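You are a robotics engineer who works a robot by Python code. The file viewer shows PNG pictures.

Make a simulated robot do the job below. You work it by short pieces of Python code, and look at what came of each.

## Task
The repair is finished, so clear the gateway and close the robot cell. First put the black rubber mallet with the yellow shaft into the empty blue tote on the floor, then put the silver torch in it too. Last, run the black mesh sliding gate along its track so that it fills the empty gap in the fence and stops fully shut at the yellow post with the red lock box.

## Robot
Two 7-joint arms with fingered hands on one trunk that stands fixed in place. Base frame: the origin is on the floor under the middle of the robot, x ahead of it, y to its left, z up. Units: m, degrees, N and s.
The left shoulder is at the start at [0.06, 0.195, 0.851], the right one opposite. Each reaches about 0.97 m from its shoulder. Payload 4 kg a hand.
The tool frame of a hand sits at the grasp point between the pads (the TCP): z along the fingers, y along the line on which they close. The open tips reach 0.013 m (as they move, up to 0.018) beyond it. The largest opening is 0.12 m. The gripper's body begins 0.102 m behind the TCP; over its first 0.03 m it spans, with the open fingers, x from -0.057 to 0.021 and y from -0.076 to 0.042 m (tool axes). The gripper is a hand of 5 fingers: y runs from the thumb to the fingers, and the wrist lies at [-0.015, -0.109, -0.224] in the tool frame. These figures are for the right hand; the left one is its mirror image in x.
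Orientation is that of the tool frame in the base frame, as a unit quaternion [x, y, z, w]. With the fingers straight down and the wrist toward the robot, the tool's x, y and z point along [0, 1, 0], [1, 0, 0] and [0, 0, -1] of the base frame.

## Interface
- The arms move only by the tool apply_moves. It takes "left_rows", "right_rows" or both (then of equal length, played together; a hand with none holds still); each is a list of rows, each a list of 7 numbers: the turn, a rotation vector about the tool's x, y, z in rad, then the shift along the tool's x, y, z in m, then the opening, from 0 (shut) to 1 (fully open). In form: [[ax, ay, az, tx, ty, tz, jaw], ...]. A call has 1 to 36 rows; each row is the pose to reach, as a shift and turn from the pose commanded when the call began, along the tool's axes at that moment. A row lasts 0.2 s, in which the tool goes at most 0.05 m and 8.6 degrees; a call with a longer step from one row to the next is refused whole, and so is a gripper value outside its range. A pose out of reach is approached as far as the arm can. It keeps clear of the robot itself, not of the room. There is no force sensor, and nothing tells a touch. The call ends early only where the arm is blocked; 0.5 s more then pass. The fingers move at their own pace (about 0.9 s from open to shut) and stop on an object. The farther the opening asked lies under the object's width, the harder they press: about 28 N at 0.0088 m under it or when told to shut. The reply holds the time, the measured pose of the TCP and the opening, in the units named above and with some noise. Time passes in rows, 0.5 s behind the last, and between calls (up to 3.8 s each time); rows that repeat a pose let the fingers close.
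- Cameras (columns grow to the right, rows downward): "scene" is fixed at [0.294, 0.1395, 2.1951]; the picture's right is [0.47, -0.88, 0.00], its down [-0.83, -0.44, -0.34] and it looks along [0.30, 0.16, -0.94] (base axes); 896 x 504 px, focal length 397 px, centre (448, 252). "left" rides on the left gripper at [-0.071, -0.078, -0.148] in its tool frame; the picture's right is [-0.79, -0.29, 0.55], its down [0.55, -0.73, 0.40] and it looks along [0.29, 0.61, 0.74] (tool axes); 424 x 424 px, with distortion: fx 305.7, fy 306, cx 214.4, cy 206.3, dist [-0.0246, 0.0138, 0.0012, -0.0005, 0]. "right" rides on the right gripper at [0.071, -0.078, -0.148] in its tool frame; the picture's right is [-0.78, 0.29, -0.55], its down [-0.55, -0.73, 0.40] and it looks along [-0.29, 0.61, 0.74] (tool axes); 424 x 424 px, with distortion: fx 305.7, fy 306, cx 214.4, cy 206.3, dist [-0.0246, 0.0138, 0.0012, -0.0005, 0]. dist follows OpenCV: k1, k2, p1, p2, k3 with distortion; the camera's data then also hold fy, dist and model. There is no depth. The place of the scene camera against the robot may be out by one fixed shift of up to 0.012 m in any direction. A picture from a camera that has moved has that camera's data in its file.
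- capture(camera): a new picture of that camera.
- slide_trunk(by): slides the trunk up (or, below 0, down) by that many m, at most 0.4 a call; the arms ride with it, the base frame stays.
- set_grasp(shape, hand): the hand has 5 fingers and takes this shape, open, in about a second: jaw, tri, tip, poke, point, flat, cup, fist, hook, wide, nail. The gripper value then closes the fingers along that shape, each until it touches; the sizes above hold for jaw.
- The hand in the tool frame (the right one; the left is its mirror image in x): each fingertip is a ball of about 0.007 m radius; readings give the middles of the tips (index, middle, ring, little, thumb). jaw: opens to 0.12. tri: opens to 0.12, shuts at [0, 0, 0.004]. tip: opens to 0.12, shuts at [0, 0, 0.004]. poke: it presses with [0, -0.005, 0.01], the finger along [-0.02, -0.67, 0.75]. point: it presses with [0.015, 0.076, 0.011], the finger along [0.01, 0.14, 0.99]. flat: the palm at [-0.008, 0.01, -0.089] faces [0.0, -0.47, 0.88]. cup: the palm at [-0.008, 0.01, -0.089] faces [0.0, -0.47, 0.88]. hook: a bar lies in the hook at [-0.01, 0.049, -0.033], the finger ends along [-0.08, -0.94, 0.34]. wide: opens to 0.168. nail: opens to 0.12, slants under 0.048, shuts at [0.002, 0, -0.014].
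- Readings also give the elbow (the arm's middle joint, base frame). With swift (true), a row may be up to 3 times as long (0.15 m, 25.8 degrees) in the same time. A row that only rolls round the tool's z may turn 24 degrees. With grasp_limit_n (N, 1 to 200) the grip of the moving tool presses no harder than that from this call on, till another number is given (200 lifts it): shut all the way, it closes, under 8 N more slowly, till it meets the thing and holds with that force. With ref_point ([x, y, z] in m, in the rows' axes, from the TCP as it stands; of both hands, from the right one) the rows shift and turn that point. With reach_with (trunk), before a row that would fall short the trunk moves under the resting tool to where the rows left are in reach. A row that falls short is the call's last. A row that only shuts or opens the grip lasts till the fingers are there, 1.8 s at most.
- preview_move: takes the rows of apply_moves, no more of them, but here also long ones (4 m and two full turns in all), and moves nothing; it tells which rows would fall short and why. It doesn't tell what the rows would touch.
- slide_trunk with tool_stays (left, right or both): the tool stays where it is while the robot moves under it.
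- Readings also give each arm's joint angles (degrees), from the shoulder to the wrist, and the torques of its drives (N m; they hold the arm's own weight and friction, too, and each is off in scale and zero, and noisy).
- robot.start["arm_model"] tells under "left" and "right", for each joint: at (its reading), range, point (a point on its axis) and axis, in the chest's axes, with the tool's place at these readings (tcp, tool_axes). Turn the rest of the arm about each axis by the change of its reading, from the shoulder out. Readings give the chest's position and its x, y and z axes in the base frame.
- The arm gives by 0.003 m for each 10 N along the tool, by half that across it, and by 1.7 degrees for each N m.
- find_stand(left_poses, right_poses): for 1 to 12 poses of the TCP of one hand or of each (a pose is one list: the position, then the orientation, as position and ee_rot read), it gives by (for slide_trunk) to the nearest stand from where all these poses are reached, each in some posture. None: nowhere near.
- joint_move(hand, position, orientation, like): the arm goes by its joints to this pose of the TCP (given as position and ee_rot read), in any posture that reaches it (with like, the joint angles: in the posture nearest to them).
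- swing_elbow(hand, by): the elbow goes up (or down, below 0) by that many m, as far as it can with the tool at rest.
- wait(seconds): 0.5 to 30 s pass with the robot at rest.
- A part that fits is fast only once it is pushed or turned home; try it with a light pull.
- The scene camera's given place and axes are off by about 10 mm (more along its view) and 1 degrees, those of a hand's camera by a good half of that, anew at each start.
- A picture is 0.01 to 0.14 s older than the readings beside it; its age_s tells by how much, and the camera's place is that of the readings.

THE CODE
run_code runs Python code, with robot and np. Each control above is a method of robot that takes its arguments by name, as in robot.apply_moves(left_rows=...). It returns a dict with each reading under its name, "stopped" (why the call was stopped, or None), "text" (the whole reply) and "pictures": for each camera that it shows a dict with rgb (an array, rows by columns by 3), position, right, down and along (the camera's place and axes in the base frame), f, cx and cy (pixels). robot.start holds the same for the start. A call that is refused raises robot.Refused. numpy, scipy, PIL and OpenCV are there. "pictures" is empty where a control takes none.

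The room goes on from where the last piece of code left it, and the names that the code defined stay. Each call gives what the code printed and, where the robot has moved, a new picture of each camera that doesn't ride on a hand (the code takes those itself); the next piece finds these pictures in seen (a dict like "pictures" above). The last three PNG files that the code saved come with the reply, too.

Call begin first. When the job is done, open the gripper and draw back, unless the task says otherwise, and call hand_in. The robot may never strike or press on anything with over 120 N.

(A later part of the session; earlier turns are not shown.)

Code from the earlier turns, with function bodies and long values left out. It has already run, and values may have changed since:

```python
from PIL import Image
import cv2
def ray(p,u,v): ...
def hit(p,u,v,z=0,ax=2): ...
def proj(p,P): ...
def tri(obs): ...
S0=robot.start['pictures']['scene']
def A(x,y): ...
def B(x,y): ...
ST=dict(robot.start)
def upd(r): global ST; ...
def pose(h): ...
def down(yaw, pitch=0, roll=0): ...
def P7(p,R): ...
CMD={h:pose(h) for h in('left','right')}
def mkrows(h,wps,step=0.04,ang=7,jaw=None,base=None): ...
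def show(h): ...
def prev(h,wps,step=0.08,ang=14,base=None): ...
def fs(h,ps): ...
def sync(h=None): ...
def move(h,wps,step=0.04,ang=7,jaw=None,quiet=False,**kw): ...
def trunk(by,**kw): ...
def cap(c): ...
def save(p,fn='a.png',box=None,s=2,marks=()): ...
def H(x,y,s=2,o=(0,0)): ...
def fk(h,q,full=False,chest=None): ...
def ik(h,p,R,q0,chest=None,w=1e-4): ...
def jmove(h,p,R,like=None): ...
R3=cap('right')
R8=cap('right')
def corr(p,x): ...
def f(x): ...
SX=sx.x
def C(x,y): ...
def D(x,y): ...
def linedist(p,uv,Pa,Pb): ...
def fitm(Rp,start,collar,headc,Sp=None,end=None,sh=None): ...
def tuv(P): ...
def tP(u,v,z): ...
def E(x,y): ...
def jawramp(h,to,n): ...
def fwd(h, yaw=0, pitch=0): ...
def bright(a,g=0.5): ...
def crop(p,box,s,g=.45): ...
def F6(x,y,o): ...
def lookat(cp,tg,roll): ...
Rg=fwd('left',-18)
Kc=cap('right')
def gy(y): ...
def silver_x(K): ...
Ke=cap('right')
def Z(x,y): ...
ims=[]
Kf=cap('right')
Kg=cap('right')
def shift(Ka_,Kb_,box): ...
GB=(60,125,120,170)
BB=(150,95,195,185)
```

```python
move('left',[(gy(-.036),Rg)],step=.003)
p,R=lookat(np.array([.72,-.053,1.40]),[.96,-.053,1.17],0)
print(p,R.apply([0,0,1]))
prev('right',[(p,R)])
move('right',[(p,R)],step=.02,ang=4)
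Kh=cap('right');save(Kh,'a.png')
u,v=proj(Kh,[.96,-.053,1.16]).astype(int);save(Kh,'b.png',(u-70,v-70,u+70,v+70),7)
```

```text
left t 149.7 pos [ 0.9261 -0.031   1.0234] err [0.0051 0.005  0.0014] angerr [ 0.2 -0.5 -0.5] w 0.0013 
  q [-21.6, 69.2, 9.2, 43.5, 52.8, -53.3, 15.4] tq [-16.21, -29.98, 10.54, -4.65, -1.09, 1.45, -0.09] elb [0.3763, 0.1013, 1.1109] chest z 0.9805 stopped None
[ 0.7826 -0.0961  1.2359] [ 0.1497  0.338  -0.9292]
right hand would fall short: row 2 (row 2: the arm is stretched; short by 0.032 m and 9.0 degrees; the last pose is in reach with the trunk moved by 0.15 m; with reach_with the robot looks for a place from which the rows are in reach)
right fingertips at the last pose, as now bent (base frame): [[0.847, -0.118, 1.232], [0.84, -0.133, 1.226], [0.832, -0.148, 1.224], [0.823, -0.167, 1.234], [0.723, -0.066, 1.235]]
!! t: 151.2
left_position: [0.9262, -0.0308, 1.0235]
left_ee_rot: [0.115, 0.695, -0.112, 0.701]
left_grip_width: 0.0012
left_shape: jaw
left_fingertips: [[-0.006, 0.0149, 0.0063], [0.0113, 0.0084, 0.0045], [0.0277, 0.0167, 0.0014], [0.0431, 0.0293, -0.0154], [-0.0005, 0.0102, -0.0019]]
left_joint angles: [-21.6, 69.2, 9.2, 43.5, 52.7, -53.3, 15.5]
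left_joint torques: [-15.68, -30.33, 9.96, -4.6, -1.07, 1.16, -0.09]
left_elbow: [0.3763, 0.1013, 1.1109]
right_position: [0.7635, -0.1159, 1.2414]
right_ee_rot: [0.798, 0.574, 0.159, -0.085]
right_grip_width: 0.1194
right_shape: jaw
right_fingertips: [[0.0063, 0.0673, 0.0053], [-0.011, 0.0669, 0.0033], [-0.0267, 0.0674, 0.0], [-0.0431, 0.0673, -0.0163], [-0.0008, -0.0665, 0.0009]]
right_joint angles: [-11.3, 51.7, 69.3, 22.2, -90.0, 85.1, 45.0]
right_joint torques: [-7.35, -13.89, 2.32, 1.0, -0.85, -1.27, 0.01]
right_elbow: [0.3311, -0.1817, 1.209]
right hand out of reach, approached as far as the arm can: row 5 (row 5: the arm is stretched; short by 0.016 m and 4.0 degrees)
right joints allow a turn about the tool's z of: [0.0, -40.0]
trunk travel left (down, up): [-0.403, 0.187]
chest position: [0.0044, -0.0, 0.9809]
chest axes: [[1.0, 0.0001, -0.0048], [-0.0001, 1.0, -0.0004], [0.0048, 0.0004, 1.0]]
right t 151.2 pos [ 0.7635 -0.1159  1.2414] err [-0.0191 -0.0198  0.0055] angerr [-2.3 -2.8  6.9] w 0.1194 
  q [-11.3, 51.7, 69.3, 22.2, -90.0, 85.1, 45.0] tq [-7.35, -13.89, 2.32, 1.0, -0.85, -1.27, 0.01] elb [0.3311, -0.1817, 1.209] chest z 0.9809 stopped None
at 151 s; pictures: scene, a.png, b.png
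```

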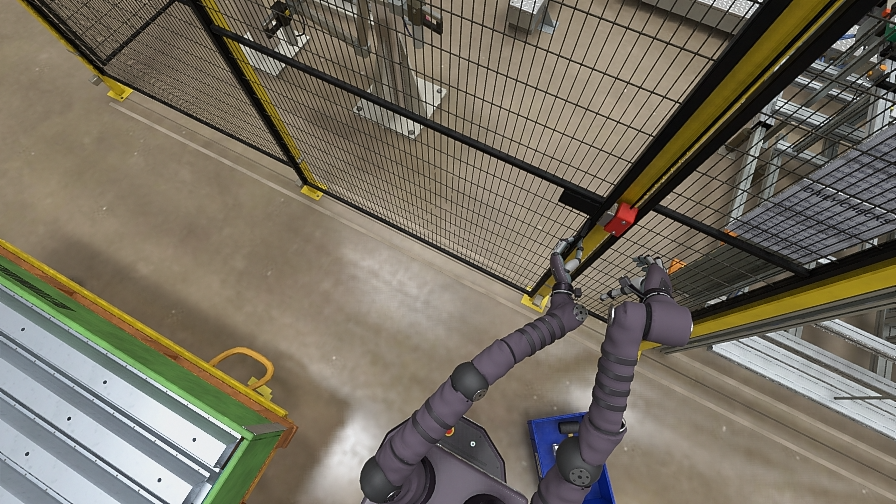

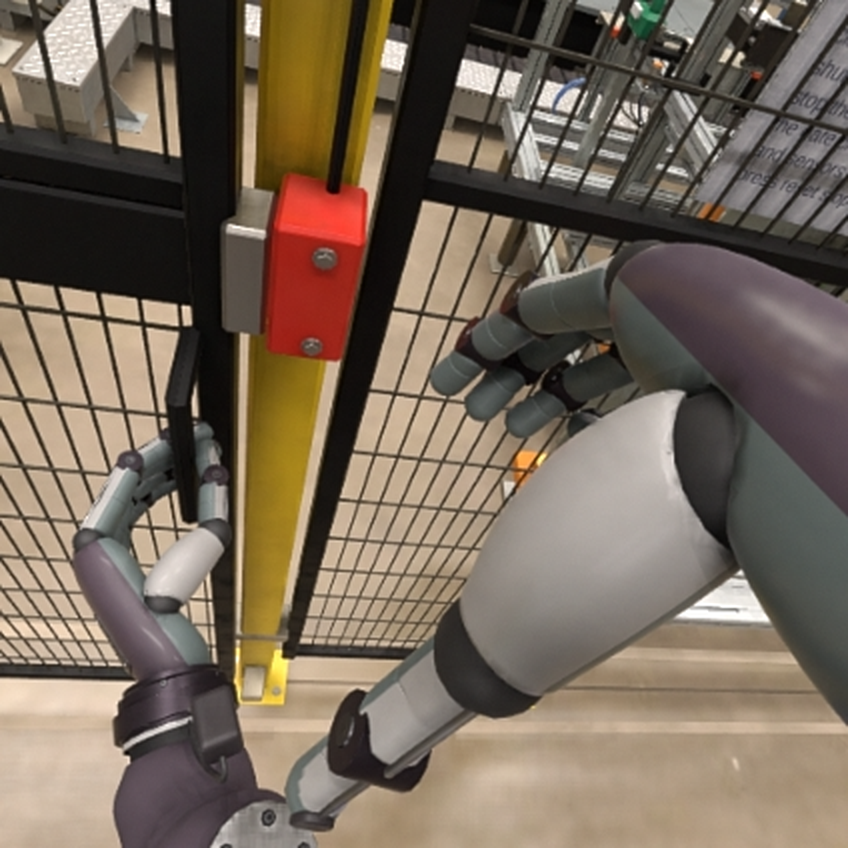

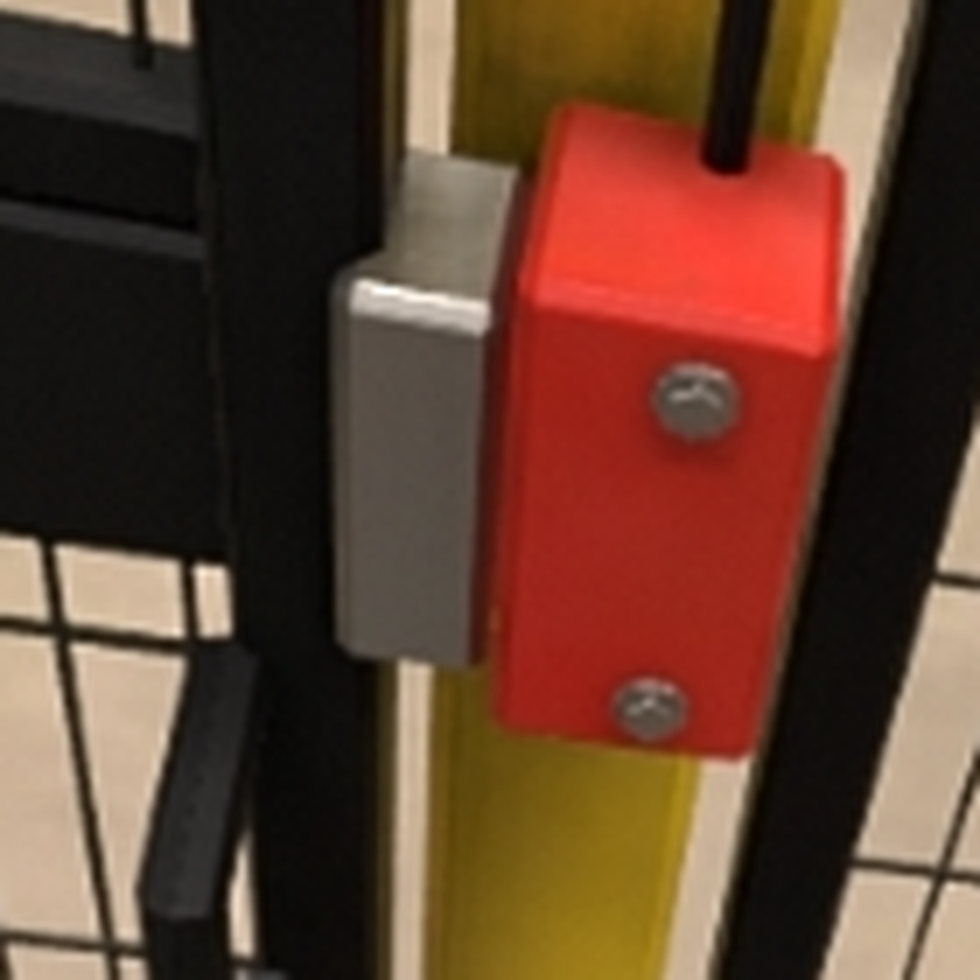

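```python
Kh=cap('right')
jawramp('left',0.6,10)
print(ST['left_fingertips'])
Ki=cap('right')
p0_=CMD['left'][0]
move('left',[(p0_+[-.05,.012,0],Rg)],step=.008,quiet=True)
move('left',[(p0_+[-.16,.10,-.02],Rg)],step=.025)
upd(robot.wait(seconds=2))
Kj=cap('right')
GB=(60,85,134,175);BB=(140,90,185,182)
for K in (Ki,Kj): print('gate',shift(Kh,K,GB),'box',shift(Kh,K,BB))
save(Ki,'c.png');save(Kj,'a.png')
```

```text
left t 155.0 pos [ 0.9204 -0.0377  1.024 ] err [-0.0006 -0.0017  0.002 ] angerr [ 0.  -0.3 -0.1] w 0.0709 
  q [-22.1, 69.1, 9.5, 44.1, 53.4, -54.4, 15.2] tq [-6.33, -34.24, 3.08, -7.29, -1.71, -0.43, -0.16] elb [0.3741, 0.101, 1.1158] chest z 0.982 stopped None
[[-0.0055, 0.0424, 0.005], [0.0105, 0.0434, 0.0047], [0.0266, 0.0441, 0.0001], [0.0424, 0.0464, -0.0153], [0.0001, -0.0442, 0.004]]
left t 158.6 pos [0.76   0.0618 1.0028] err [-0.001  -0.0022  0.0008] angerr [ 0.  -0.3 -0.1] w 0.0709 
  q [-21.4, 42.3, 4.3, 99.8, 44.4, -70.4, 43.1] tq [-5.04, -24.64, 4.37, -6.03, -1.6, -1.37, -0.01] elb [0.3063, 0.1837, 1.2359] chest z 0.982 stopped None
gate (array([-0.7519, -0.5317], dtype=float32), 0.9987709442179671) box (array([-0.6382, -0.4999], dtype=float32), 0.9825040078335783)
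gate (array([-0.7508, -0.8834], dtype=float32), 0.99736997723939) box (array([-0.6647, -0.8541], dtype=float32), 0.9937906700574624)
at 161 s; pictures: scene, c.png, a.png
```

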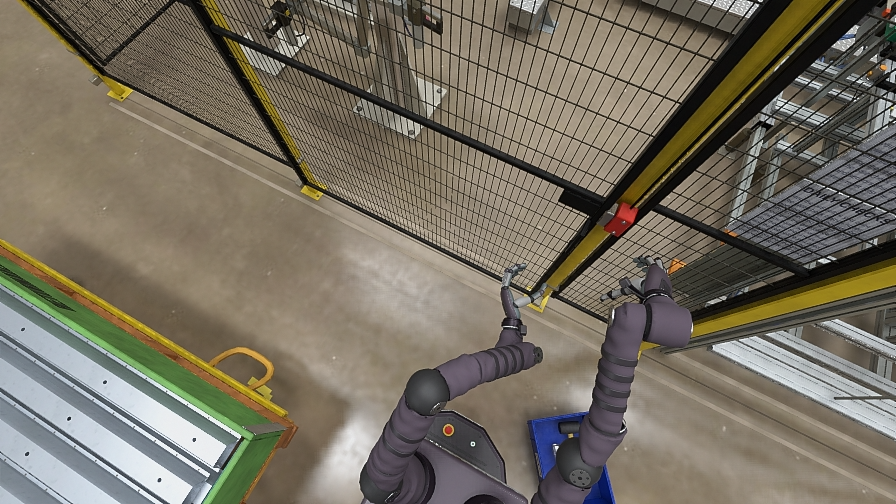

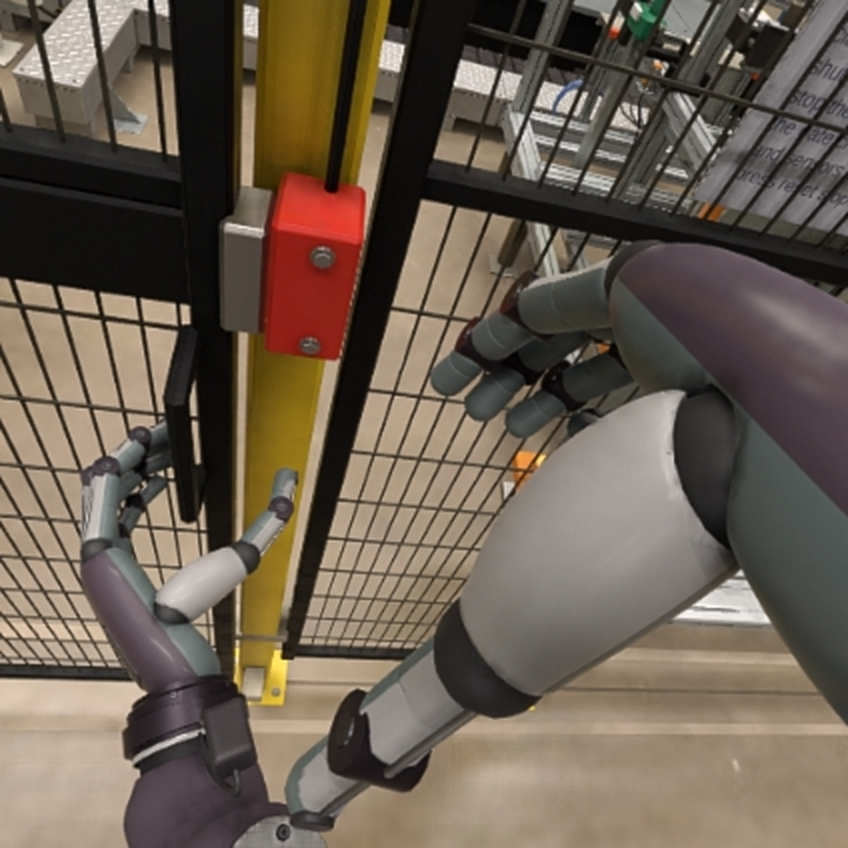

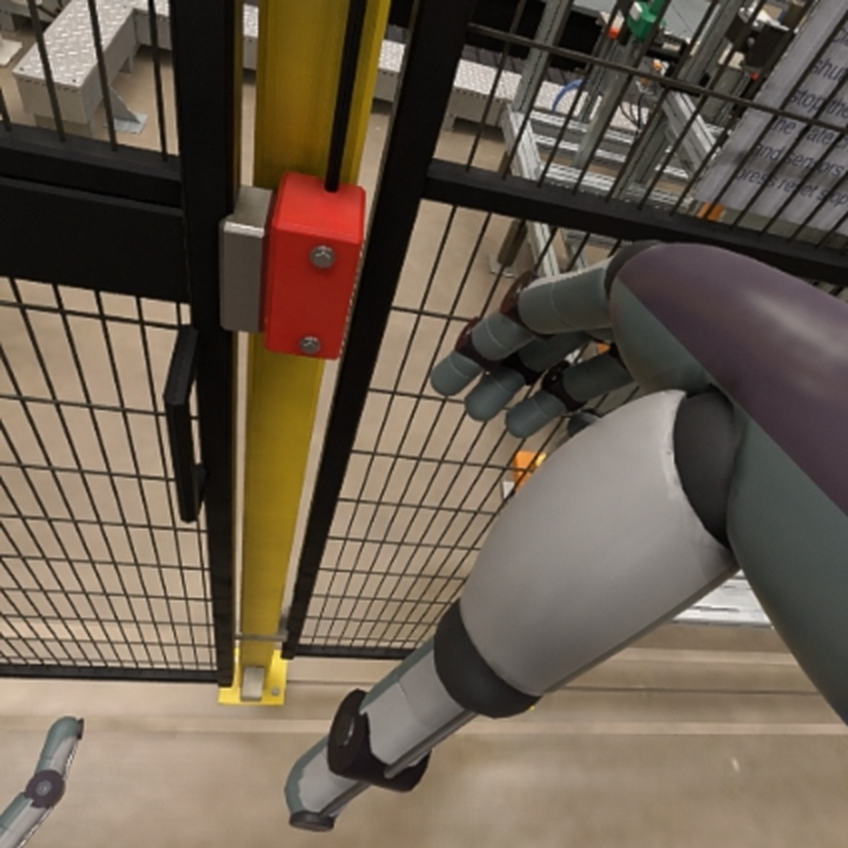

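```python
print('gate bottom corner',hit(Kj,*H(231,685),.963,0),'gate edge high',hit(Kj,*H(228,10),.963,0))
print('block top front',tri([(Kj,*H(241,697)),(Kc,*H(184,737)),(R3,*H(722,48)),(R8,*H(1586-848,41))]))
print('block top front -y',tri([(Kj,*H(261,697)),(Kc,*H(204,742)),(R3,*H(762,88)),(R8,*H(1626-848,80))]))
print('post edges',hit(Kj,*H(258,10),.998,0),hit(Kj,*H(390,10),.998,0),'panel',hit(Kj,*H(424,10),1.01,0))
save(Kj,'b.png',(90,300,170,370),12)
move('left',[([.66,.45,1.0],fwd('left',-10,0)),([.62,.72,1.0],fwd('left',25,0))],step=.04,ang=6,jaw=1.0)
Gh=cap('left');save(Gh,'a.png')
S2=corr(cap('scene'),SX);save(S2,'c.png',(150,0,350,210),5)
```

```text
gate bottom corner [ 0.963  -0.0351  0.2789] gate edge high [ 0.963  -0.0328  1.2949]
block top front (array([ 0.9707, -0.0404,  0.1814]), [array([-3.2, -1.1]), array([-0.9, -2.1]), array([3.3, 7.4]), array([4.2, 6.9])])
block top front -y (array([ 0.9712, -0.0772,  0.1825]), [array([-2.6, -1. ]), array([-0.6, -1.8]), array([2.5, 5.4]), array([3.4, 5.8])])
post edges [ 0.998  -0.0401  1.2846] [ 0.998  -0.0975  1.2984] panel [ 1.01   -0.1137  1.2982]
left t 165.2 pos [0.6217 0.7196 0.9973] err [ 0.0017 -0.0004 -0.0027] angerr [-0.3  0.  -0.3] w 0.116 
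  q [15.0, 30.5, -22.2, 91.9, 36.9, -51.0, 58.6] tq [-4.65, -25.15, 0.24, -6.38, -1.4, -1.79, -0.16] elb [0.2589, 0.3555, 1.2254] chest z 0.9806 stopped None
at 165 s; pictures: scene, b.png, a.png, c.png
```

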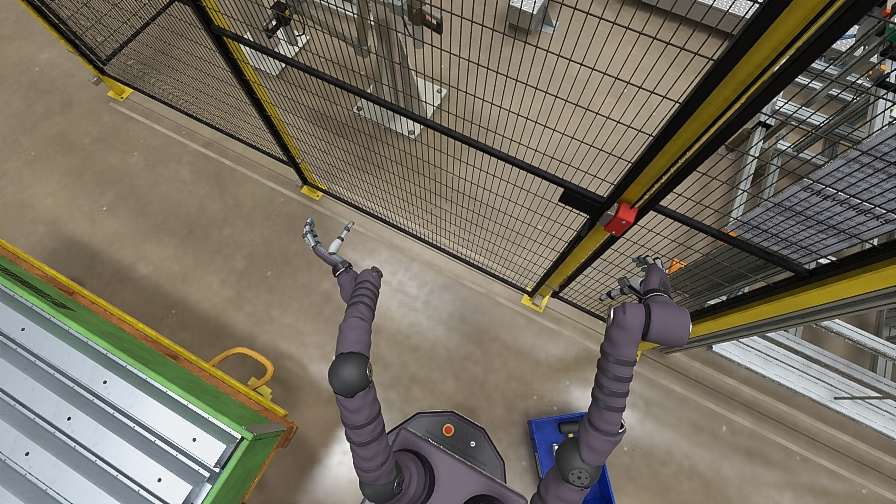

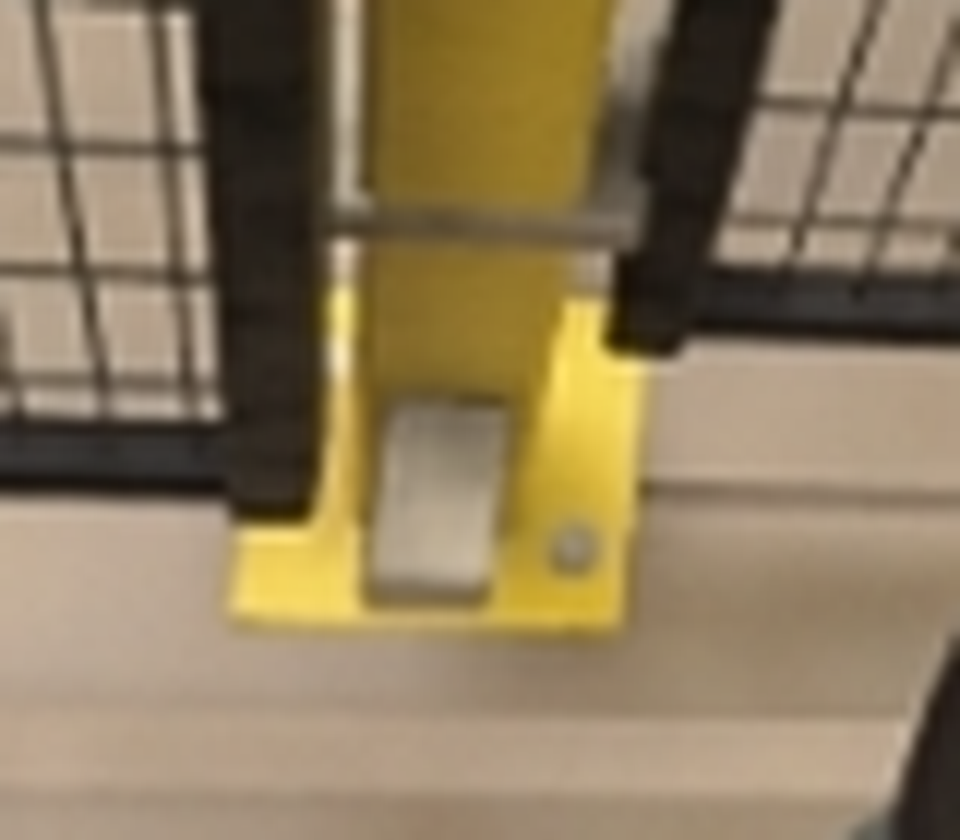

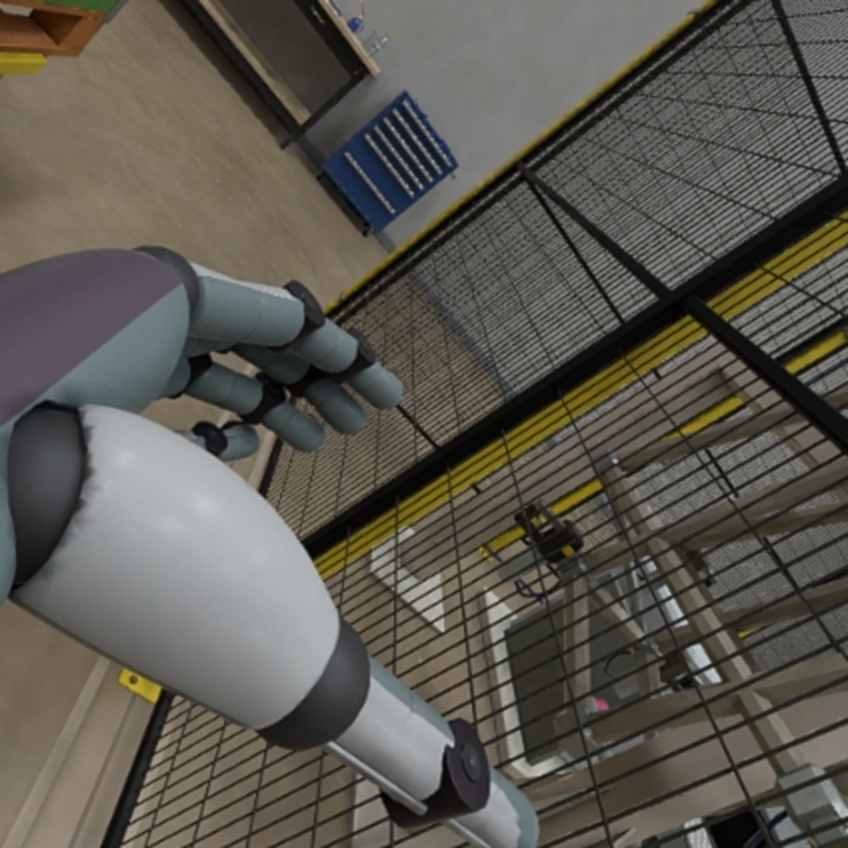

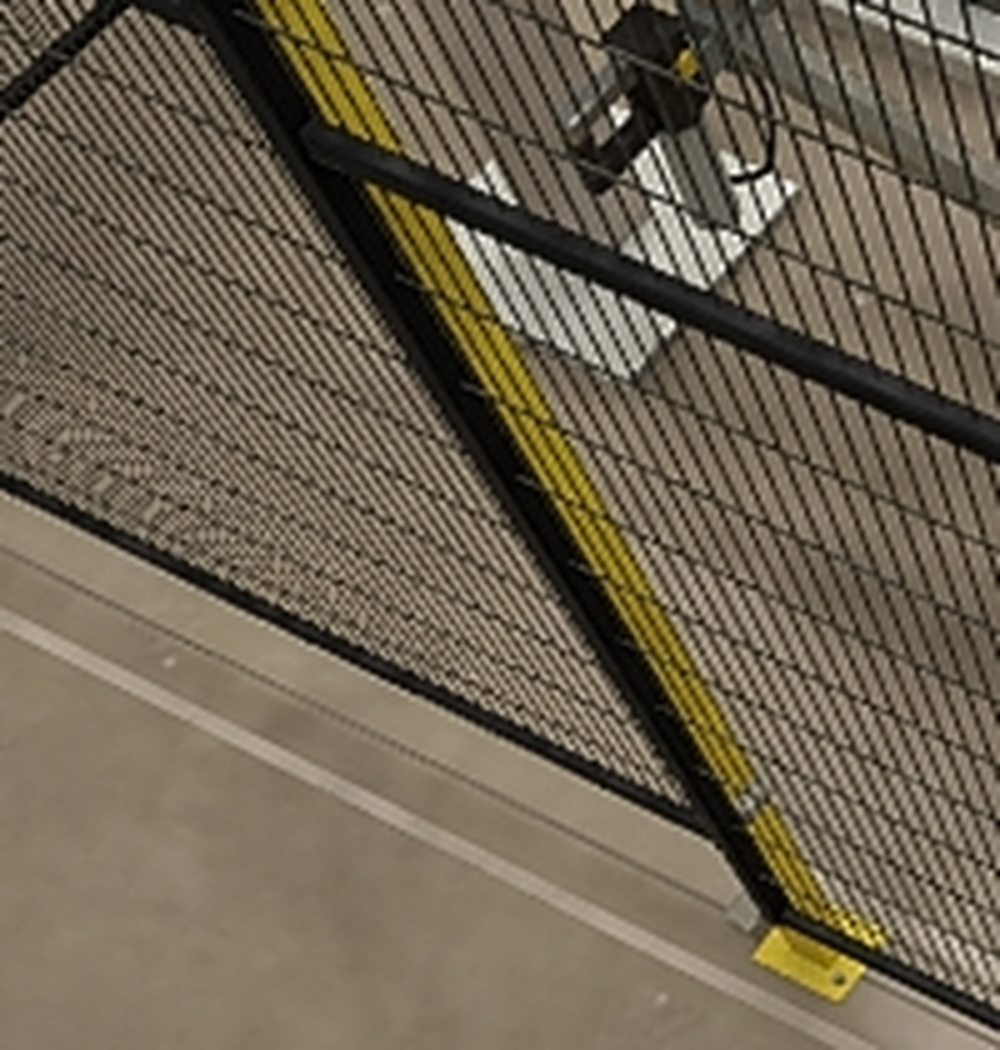

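```python
def Q(x,y): return H(x,y,5,(150,0))
print('trail bottom',hit(S2,*Q(778,922),.975,0),'trail mid',hit(S2,*Q(305,140),.975,0),'lead mid',hit(S2,606,204,.975,0))
print('far plate',hit(S2,*Q(755,957),0),hit(S2,*Q(843,1001),0),'near plate',hit(S2,*A(565,90),0),hit(S2,*A(645,130),0))
print('hand: trail',hit(Gh,*H(686,300),.963,0),'post -y back edge',hit(Gh,*H(735,312),1.06,0),'post front edge',hit(Gh,*H(712,312),1.0,0))
move('left',[([.58,.45,1.0],fwd('left',-15,10))],step=.04,ang=6,jaw=1.0)
p,R=lookat(np.array([.56,-.2,1.36]),[.97,-.04,1.15],-10)
move('right',[(p,R)],step=.03,ang=5)
upd(robot.wait(seconds=3))
Kk=cap('right');save(Kk,'a.png')
```

```text
trail bottom [0.975  1.3713 0.2407] trail mid [0.975  1.3656 1.2333] lead mid [ 0.975  -0.0278  1.2132]
far plate [1.004  1.5201 0.    ] [1.0035 1.3868 0.    ] near plate [ 0.9925 -0.0011  0.    ] [ 0.9921 -0.1243  0.    ]
hand: trail [0.963  1.346  1.1862] post -y back edge [1.06   1.4061 1.2438] post front edge [1.     1.3449 1.2062]
left t 167.7 pos [0.5829 0.4495 1.0004] err [ 0.0029 -0.0005  0.0004] angerr [-0.1 -0.3 -0.3] w 0.116 
  q [6.7, 3.6, -15.4, 134.2, 1.7, -47.7, 65.4] tq [-2.46, -13.22, 3.63, -5.45, -1.21, -1.91, 0.01] elb [0.1195, 0.3292, 1.306] chest z 0.9806 stopped None
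right t 169.7 pos [ 0.6874 -0.2112  1.2305] err [ 0.0005 -0.0011 -0.0011] angerr [ 0.1 -0.6 -0.1] w 0.1194 
  q [52.0, 36.0, 99.1, 83.6, -69.4, 55.2, 41.3] tq [-6.07, -10.06, 6.84, -2.58, -0.96, -1.3, 0.02] elb [0.215, -0.4218, 1.2046] chest z 0.9814 stopped None
at 173 s; pictures: scene, a.png
```

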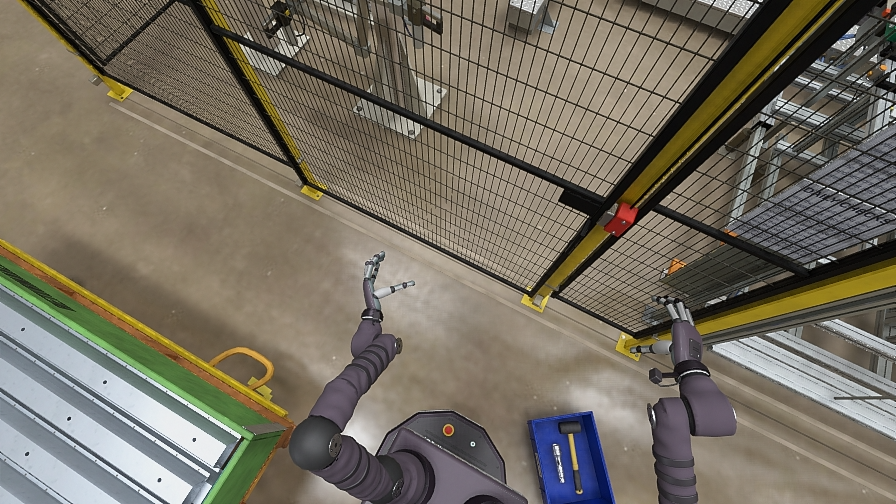

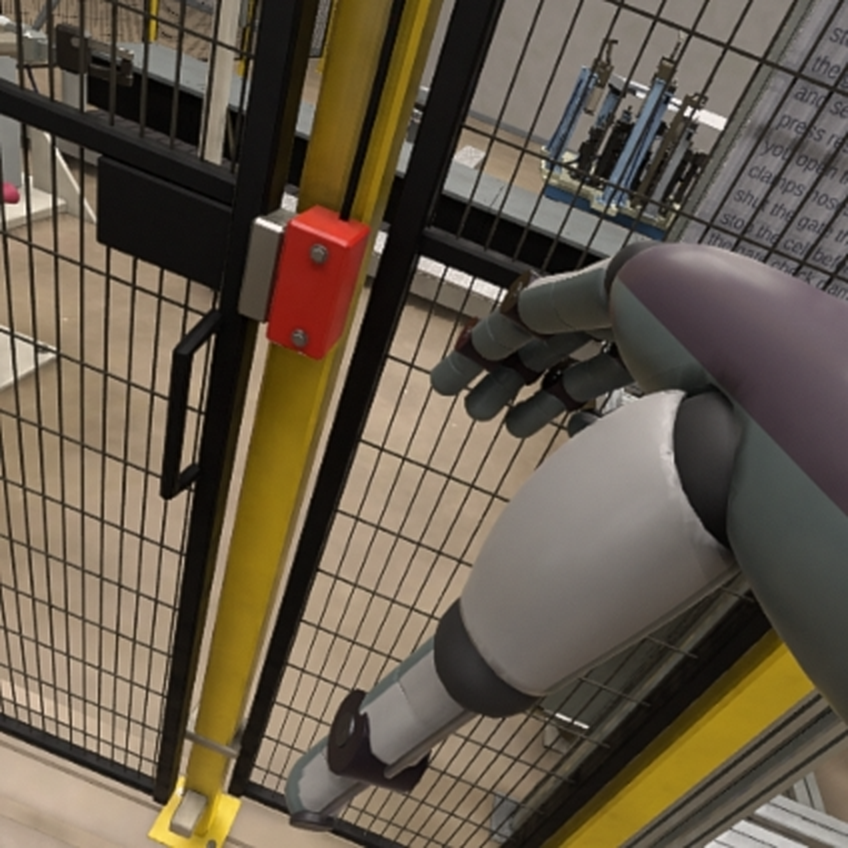

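```python
S3=cap('scene')
box=(420,320,640,504)
Image.fromarray(np.hstack([crop(S0,box,4,1),crop(S3,box,4,1)])).save('a.png')
print(ST['left_grip_width'],ST['right_grip_width'],ST['left_position'],ST['right_position'])
```

```text
0.116 0.1194 [0.5832, 0.4491, 1.0003] [0.6874, -0.2113, 1.2306]
at 173 s; pictures: a.png
```

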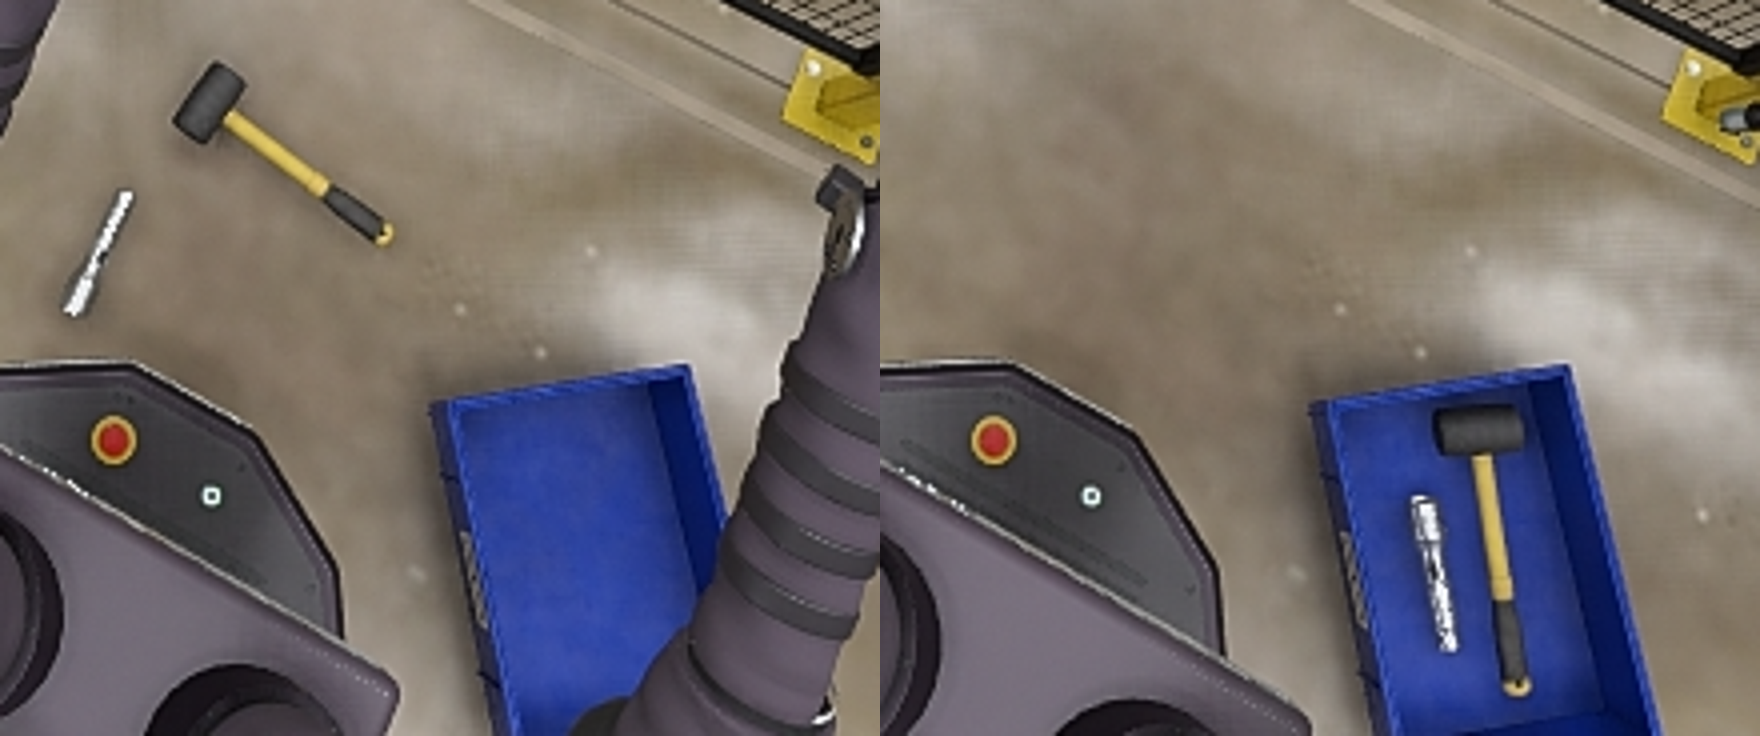

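Request:
hand_in()

```text
Handed in.
```

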